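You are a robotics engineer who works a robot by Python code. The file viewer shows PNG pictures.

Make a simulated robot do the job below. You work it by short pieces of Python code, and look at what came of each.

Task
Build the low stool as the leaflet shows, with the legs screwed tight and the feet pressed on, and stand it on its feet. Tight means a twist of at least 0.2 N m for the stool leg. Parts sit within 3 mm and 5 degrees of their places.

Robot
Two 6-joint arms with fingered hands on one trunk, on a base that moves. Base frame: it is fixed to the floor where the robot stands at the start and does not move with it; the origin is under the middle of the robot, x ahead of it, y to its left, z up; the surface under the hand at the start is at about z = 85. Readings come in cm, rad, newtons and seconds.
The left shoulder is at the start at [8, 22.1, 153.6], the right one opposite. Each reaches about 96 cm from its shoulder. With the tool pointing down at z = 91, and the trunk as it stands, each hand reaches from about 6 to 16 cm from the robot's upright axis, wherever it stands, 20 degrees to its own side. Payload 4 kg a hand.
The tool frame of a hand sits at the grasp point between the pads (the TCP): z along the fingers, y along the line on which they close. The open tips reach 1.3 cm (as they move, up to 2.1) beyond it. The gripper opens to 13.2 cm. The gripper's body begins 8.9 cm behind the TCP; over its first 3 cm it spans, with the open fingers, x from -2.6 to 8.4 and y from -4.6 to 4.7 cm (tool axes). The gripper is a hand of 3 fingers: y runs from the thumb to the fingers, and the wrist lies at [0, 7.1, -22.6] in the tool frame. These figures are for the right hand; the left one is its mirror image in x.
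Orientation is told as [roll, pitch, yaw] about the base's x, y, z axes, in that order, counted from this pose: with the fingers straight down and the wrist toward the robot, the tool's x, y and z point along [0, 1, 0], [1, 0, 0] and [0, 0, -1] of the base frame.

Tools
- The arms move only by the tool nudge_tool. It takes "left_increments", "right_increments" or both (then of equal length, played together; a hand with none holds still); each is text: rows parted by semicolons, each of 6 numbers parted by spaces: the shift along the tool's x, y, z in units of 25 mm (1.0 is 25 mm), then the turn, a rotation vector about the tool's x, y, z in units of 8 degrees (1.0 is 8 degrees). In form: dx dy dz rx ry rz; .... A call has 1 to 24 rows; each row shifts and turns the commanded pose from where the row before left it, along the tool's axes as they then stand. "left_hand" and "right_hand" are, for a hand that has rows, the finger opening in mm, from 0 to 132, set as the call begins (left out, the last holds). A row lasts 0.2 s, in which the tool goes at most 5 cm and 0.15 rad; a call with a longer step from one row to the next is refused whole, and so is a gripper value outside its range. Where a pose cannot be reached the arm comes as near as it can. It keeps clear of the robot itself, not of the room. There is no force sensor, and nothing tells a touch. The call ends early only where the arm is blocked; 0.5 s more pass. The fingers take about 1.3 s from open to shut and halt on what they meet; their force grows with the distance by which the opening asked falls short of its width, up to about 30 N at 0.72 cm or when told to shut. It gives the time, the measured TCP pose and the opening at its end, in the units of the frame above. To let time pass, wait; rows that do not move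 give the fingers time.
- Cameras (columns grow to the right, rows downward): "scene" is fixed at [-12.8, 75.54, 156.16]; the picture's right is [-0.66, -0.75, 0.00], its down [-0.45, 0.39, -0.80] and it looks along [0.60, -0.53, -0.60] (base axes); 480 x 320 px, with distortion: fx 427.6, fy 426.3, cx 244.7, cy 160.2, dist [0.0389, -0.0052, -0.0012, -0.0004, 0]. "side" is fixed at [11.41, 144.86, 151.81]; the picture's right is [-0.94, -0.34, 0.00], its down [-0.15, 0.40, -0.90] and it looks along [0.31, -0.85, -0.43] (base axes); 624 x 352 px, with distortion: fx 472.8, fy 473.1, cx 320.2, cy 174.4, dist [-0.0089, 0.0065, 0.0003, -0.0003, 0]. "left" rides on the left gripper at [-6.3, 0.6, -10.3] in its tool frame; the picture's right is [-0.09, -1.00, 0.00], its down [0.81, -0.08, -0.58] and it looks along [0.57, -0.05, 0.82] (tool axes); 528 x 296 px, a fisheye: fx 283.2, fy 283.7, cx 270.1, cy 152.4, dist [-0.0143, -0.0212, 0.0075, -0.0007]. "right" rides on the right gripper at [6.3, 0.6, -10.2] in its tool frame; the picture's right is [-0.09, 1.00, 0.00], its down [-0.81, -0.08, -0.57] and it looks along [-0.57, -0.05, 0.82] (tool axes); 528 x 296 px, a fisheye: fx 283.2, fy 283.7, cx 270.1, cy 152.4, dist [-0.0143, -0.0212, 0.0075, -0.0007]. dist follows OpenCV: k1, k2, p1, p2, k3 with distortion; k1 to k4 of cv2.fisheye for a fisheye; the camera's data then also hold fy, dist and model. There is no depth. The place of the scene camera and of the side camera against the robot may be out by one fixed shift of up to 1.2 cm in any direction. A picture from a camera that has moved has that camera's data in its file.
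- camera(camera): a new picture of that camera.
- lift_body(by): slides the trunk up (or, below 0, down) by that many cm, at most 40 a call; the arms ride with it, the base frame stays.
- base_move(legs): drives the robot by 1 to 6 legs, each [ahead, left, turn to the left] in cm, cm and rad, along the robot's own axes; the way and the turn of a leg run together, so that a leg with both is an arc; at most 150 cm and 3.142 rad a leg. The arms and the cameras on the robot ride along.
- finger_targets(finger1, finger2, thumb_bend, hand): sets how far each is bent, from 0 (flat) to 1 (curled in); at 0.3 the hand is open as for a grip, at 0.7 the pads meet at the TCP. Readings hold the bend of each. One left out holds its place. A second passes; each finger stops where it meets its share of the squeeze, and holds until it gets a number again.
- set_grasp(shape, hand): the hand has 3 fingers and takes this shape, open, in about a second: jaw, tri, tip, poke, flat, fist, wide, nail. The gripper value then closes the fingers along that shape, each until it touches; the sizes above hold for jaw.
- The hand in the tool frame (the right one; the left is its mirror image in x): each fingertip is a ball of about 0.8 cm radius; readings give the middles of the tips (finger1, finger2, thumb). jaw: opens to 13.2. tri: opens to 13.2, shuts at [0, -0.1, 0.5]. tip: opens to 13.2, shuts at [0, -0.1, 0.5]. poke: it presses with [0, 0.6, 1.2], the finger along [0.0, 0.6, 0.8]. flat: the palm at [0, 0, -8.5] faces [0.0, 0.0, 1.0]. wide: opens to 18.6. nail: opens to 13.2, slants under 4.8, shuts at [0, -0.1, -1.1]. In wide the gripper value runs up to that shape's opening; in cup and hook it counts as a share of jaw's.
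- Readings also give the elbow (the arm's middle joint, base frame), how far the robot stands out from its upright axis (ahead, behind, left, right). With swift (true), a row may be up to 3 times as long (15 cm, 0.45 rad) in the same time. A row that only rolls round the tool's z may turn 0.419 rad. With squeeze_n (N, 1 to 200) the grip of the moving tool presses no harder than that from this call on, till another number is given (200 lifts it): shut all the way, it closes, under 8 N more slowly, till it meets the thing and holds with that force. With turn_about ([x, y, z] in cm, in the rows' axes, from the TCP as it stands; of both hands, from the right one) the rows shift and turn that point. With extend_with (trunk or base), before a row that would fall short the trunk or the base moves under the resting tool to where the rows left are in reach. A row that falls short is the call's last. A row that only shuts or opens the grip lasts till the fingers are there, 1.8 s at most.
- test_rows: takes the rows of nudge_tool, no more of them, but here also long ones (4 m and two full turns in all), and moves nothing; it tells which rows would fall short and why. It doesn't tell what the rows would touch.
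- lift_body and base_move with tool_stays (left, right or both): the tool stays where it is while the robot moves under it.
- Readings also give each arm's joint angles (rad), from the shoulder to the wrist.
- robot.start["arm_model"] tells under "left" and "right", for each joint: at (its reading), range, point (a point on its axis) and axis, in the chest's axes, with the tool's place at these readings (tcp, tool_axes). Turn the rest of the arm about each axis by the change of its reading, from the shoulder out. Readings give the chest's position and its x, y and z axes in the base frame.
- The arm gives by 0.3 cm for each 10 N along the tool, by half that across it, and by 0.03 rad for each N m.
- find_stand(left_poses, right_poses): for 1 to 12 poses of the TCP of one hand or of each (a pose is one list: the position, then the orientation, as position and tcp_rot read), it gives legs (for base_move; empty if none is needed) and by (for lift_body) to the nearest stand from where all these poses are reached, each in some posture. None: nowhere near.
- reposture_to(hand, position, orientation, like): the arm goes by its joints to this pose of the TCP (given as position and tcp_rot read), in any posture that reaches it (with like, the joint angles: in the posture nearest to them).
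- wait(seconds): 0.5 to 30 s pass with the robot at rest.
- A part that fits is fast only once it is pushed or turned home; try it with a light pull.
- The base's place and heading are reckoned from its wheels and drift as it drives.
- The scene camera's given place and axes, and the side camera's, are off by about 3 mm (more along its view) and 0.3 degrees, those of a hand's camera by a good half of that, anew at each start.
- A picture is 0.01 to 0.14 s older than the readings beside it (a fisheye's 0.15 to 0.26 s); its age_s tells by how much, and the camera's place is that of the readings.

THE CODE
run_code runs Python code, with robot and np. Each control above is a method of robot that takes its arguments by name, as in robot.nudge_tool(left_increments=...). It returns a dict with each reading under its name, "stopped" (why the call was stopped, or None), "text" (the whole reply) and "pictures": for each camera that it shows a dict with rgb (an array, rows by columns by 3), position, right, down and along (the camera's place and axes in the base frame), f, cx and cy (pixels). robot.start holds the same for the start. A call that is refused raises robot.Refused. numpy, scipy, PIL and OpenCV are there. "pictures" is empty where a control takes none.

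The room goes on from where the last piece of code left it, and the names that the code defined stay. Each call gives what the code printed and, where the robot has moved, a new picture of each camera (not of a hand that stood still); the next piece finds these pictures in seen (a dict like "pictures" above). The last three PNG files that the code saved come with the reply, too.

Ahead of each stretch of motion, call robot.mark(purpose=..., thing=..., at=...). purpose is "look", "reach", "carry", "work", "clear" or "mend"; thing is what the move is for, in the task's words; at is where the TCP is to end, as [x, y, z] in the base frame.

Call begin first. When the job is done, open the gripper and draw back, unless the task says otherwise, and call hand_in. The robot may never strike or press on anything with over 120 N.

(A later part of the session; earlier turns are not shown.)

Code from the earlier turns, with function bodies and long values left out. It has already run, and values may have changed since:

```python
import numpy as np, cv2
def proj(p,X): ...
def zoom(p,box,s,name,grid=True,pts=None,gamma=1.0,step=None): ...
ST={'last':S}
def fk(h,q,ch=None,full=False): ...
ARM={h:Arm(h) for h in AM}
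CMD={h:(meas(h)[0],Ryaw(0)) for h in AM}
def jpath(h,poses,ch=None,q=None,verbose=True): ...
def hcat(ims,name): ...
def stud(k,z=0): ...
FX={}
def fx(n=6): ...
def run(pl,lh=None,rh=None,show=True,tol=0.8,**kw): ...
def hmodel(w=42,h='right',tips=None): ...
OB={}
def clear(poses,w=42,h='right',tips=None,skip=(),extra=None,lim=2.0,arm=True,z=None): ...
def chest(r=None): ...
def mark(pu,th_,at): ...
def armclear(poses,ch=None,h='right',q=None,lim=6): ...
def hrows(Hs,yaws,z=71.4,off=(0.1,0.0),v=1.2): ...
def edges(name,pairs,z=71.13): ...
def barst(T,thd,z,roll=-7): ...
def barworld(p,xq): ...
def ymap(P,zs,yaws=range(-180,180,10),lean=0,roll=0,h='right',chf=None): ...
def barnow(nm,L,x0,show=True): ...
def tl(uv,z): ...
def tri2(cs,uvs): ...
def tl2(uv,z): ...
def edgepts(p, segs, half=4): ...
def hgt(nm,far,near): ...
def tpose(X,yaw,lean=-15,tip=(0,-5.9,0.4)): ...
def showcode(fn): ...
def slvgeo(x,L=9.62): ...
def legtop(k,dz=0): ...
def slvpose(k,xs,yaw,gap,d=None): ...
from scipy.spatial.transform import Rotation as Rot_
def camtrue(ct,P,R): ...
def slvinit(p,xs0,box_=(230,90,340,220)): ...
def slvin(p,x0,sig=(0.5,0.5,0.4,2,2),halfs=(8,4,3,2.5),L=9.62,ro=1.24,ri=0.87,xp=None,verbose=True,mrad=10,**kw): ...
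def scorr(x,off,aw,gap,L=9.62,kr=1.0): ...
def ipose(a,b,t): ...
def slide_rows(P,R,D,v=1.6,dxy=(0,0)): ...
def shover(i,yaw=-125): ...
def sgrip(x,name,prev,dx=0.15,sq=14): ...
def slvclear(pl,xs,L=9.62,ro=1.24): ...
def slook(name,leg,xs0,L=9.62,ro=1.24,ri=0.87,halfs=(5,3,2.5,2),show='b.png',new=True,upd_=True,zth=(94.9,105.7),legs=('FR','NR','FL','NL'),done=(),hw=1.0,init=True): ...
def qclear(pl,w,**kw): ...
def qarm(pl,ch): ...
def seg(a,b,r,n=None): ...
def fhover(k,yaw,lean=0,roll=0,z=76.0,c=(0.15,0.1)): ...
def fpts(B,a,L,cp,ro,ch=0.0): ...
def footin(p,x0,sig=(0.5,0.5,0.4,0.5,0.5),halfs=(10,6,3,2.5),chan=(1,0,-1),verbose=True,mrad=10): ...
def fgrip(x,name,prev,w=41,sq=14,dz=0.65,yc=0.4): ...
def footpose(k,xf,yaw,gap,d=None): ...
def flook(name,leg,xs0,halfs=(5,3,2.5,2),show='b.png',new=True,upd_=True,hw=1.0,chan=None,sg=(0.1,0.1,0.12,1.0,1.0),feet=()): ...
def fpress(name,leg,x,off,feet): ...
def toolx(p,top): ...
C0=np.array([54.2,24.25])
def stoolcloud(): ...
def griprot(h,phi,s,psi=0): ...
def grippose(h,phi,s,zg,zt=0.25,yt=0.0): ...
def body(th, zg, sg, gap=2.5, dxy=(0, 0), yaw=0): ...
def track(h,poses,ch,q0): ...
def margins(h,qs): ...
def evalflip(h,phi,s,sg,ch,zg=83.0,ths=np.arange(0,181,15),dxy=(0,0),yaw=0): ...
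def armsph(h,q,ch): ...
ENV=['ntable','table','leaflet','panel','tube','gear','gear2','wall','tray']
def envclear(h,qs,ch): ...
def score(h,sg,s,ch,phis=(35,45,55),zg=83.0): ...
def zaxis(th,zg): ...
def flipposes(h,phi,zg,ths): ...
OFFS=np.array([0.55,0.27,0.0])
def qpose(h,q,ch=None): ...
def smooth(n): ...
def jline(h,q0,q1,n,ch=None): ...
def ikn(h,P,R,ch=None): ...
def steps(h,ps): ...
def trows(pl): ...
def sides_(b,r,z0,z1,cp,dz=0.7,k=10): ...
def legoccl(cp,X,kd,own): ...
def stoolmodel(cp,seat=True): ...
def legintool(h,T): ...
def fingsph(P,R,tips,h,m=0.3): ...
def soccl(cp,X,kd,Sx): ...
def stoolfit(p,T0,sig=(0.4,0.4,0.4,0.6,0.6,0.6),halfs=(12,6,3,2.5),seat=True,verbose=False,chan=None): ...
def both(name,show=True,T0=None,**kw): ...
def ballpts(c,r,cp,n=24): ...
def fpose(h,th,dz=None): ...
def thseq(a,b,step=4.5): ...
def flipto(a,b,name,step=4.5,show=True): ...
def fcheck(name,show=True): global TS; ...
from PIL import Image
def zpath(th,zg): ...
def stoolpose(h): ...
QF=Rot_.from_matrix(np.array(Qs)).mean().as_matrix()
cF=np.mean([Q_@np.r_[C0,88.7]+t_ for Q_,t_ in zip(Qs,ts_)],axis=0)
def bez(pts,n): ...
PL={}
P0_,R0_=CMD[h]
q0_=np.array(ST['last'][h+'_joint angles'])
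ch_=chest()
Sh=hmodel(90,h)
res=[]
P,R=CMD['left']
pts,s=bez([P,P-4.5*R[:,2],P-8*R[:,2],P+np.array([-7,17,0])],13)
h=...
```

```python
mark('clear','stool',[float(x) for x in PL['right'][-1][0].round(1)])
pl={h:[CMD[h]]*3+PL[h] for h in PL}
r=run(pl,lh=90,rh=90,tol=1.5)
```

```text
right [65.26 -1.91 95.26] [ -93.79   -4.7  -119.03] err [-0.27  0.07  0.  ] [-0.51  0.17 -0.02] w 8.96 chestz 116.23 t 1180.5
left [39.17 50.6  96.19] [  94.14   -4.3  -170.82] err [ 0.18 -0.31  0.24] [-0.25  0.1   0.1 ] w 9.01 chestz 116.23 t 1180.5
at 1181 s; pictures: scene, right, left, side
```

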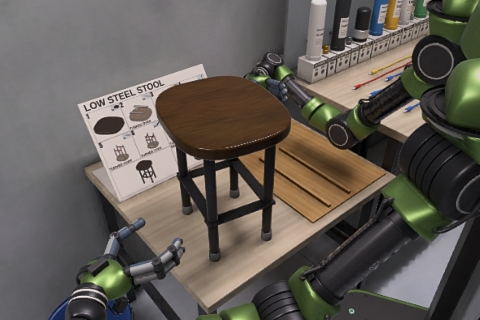

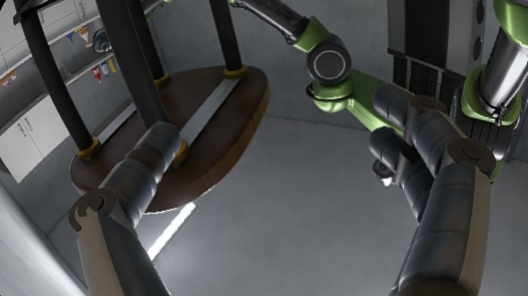

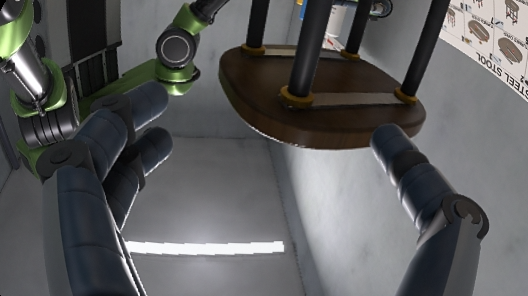

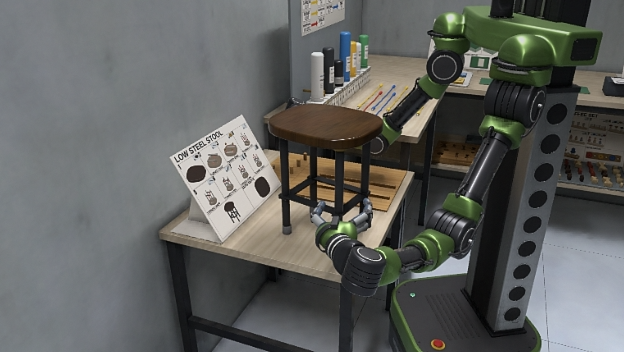

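```python
def avg(c,n=6):
    ps=[robot.camera(camera=c)['pictures'][c] for _ in range(n)]
    p=dict(ps[0]); p['rgb']=np.mean([q['rgb'].astype(float) for q in ps],axis=0); return p
pa=avg('scene'); pb=avg('side')
def sv(p,box,s,fn,g=0.7):
    a=(255*(p['rgb']/255.)**g).astype(np.uint8)
    Image.fromarray(a).crop(box).resize(((box[2]-box[0])*s,(box[3]-box[1])*s),Image.LANCZOS).save(fn)
sv(pa,(140,65,320,275),6,'a.png'); sv(pb,(255,95,405,260),7,'b.png')
```

```text
at 1181 s; pictures: a.png, b.png
```

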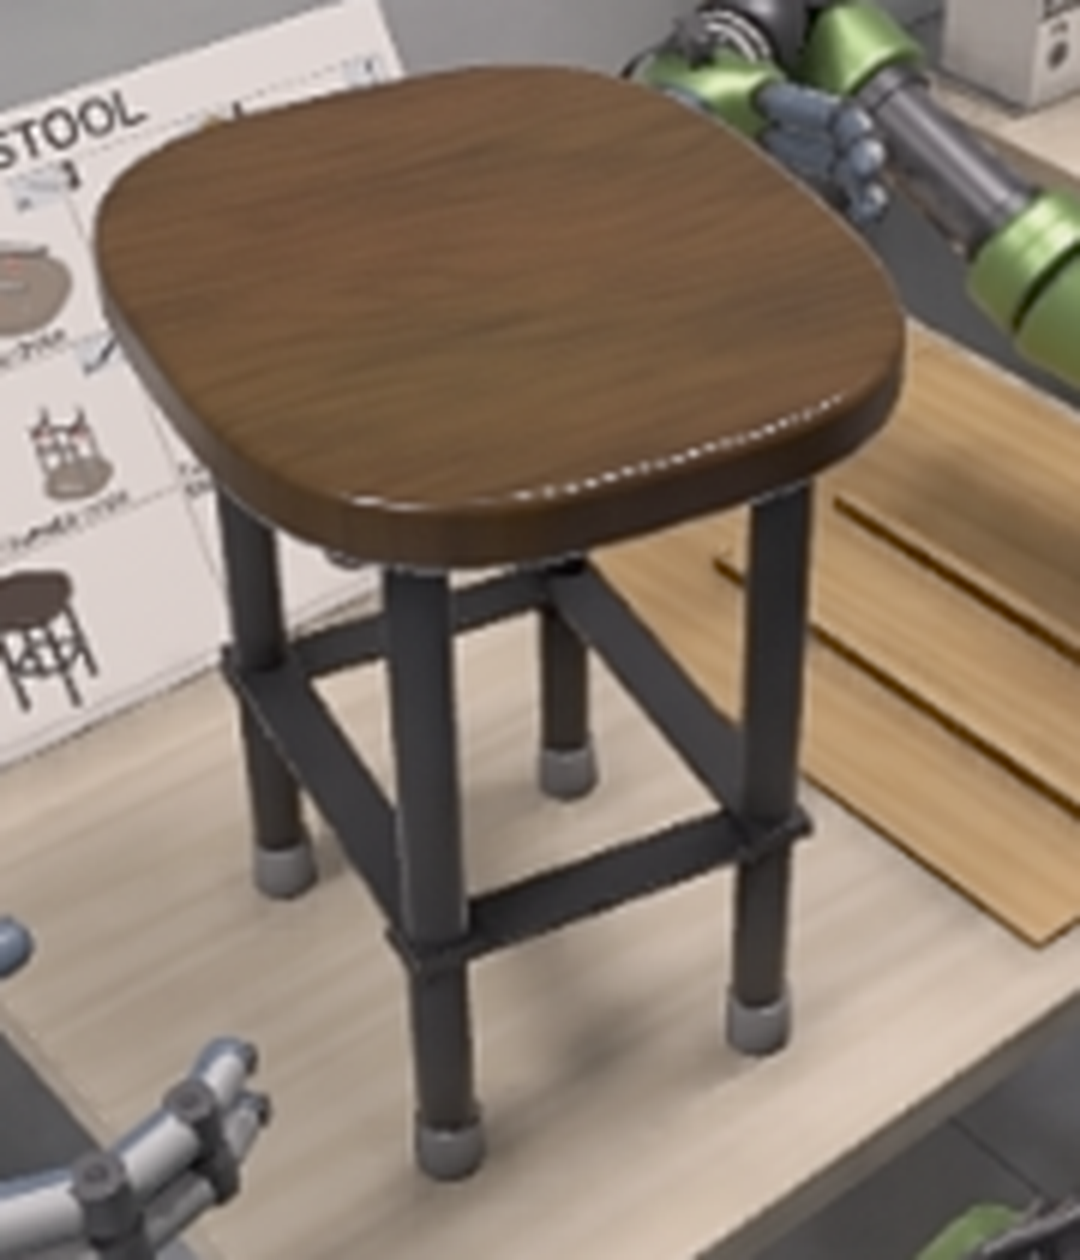

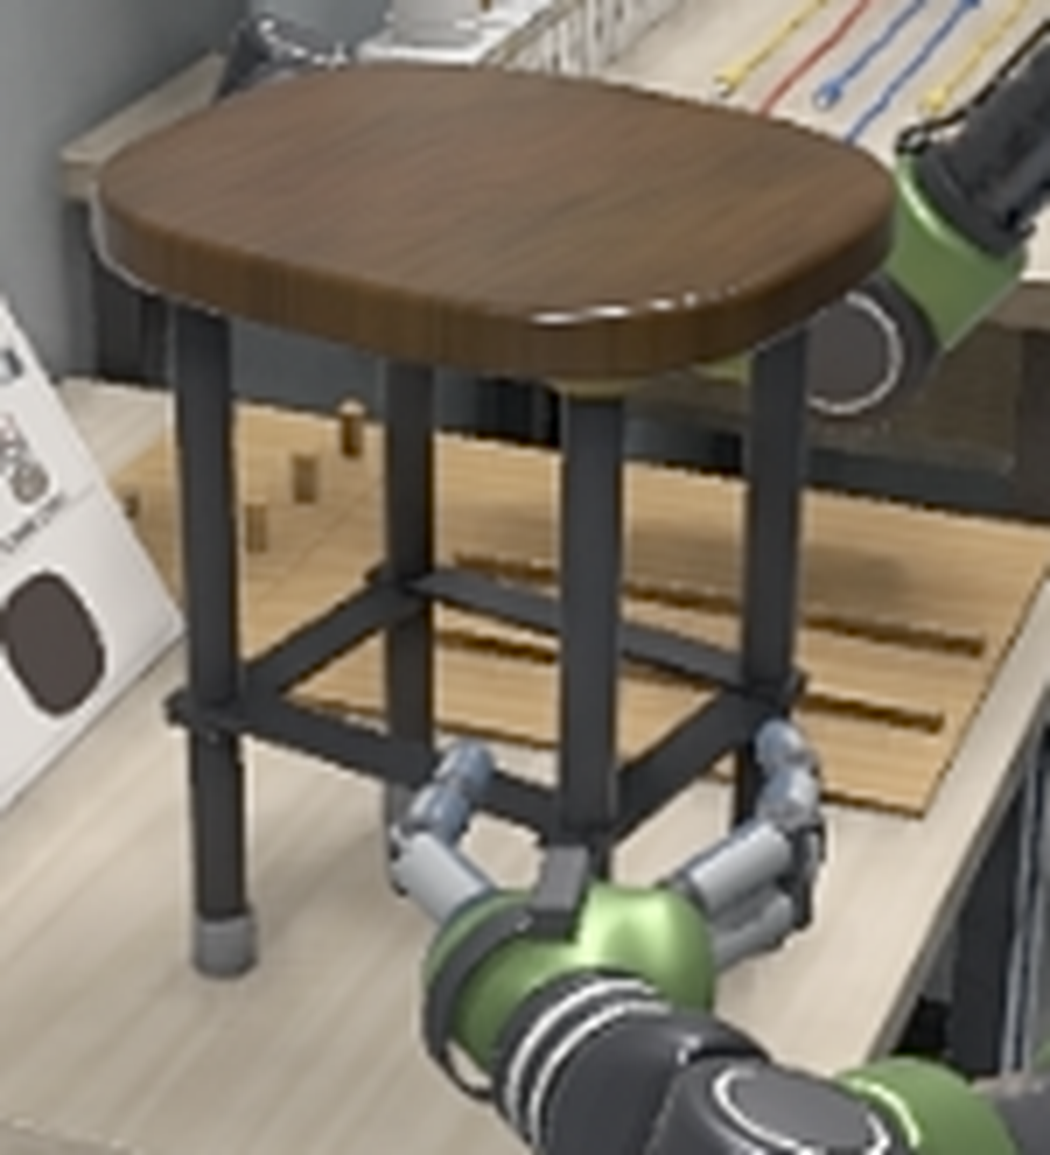

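```python
F_=fx()
pts=[]
for n in ('FR','NR','FL','NL'):
    b=stud(n,0)
    for z_ in (107.25,104.6,94.0):
        pts.append(QF@(np.r_[b[:2],z_]-np.r_[C0,88.7])+cF)
ims=[]
for cam,box,s_ in (('scene',(165,150,290,270),7),('side',(270,150,385,245),7)):
    ims.append(zoom(F_[cam],box,s_,None,grid=False,pts=proj(FX[cam],np.array(pts)),gamma=0.55))
hcat(ims,'a.png')
pl_=avg('left',4); pr_=avg('right',4)
a=(255*(pl_['rgb']/255.)**0.55).astype(np.uint8); Image.fromarray(a).crop((200,0,470,165)).rotate(180).resize((1350,825),Image.LANCZOS).save('b.png')
a=(255*(pr_['rgb']/255.)**0.55).astype(np.uint8); Image.fromarray(a).crop((0,0,290,225)).rotate(180).resize((1160,900),Image.LANCZOS).save('c.png')
```

```text
at 1181 s; pictures: a.png, b.png, c.png
```

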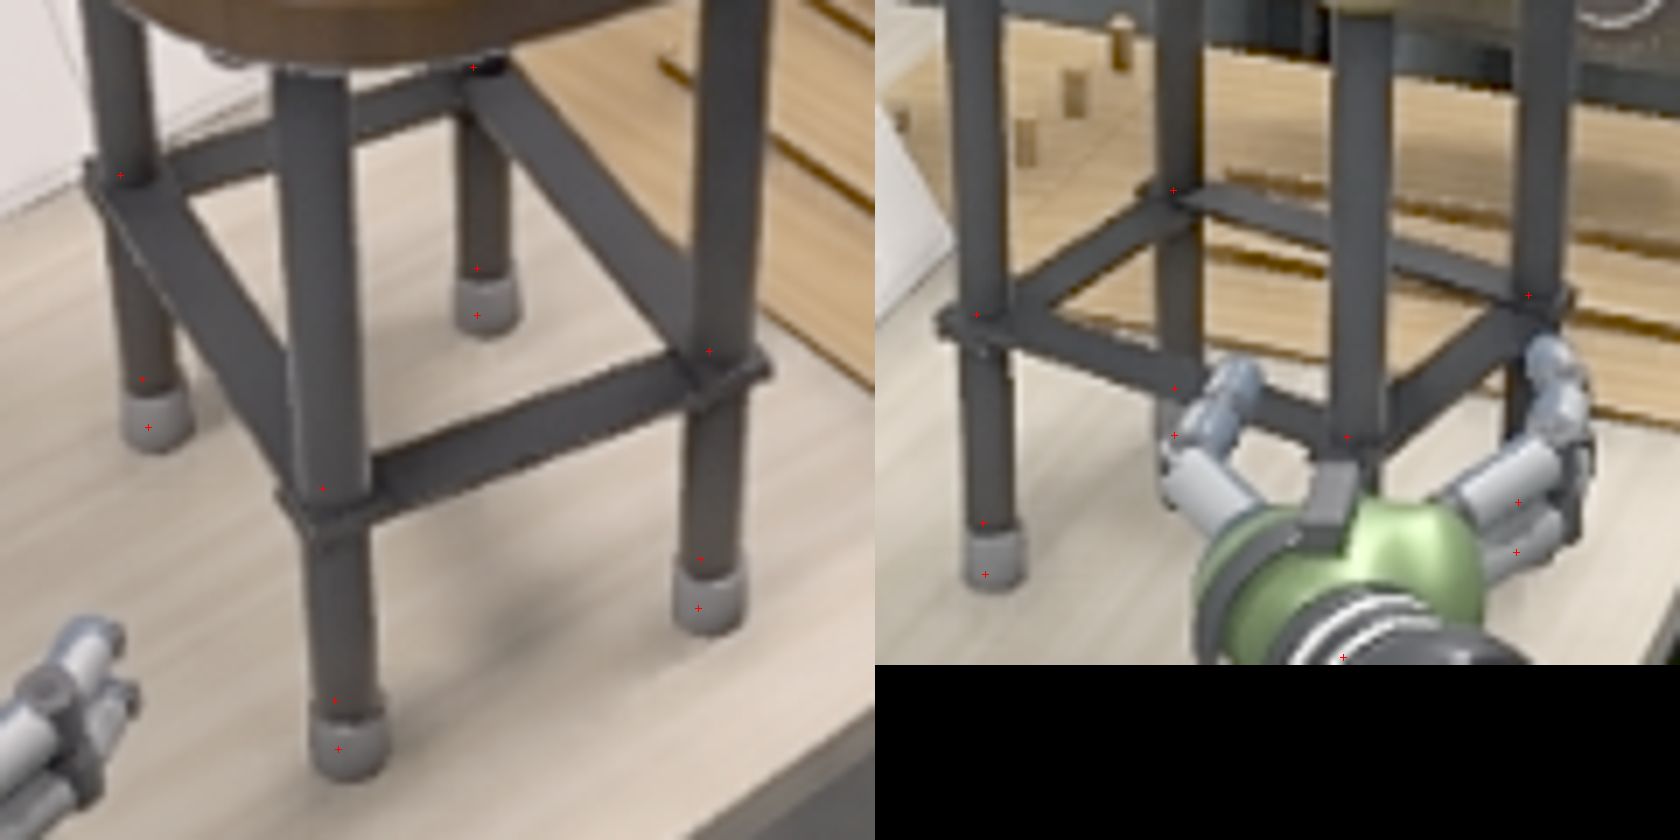

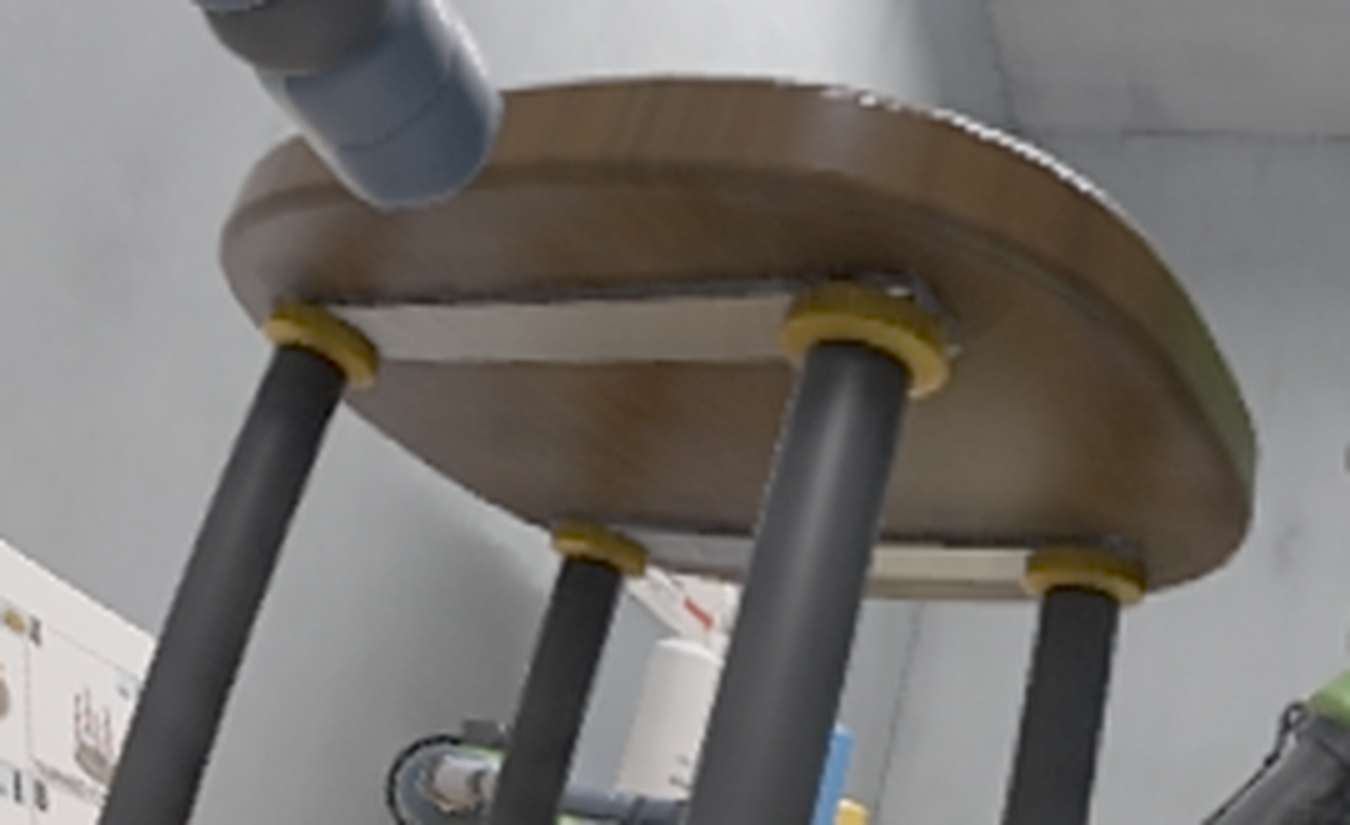

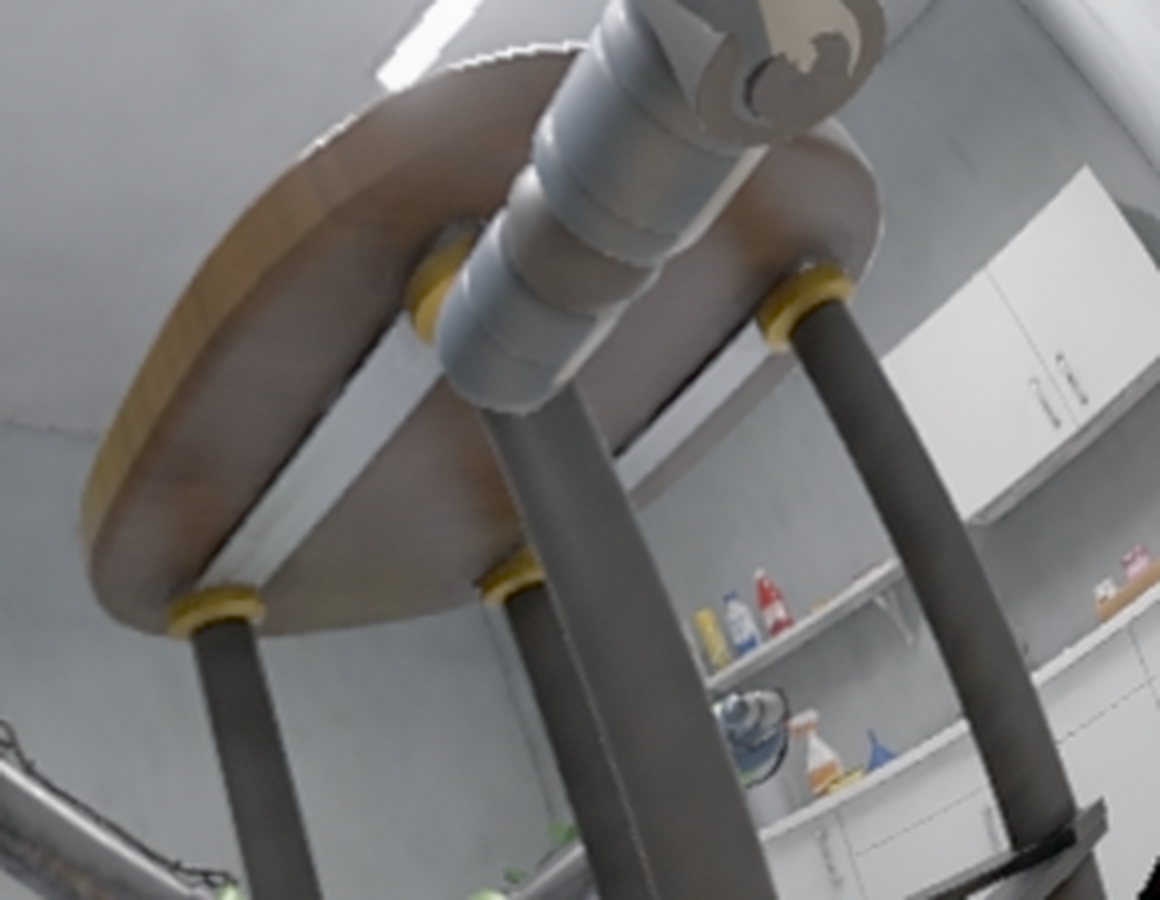

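Request:
hand_in()

```text
Handed in.
```

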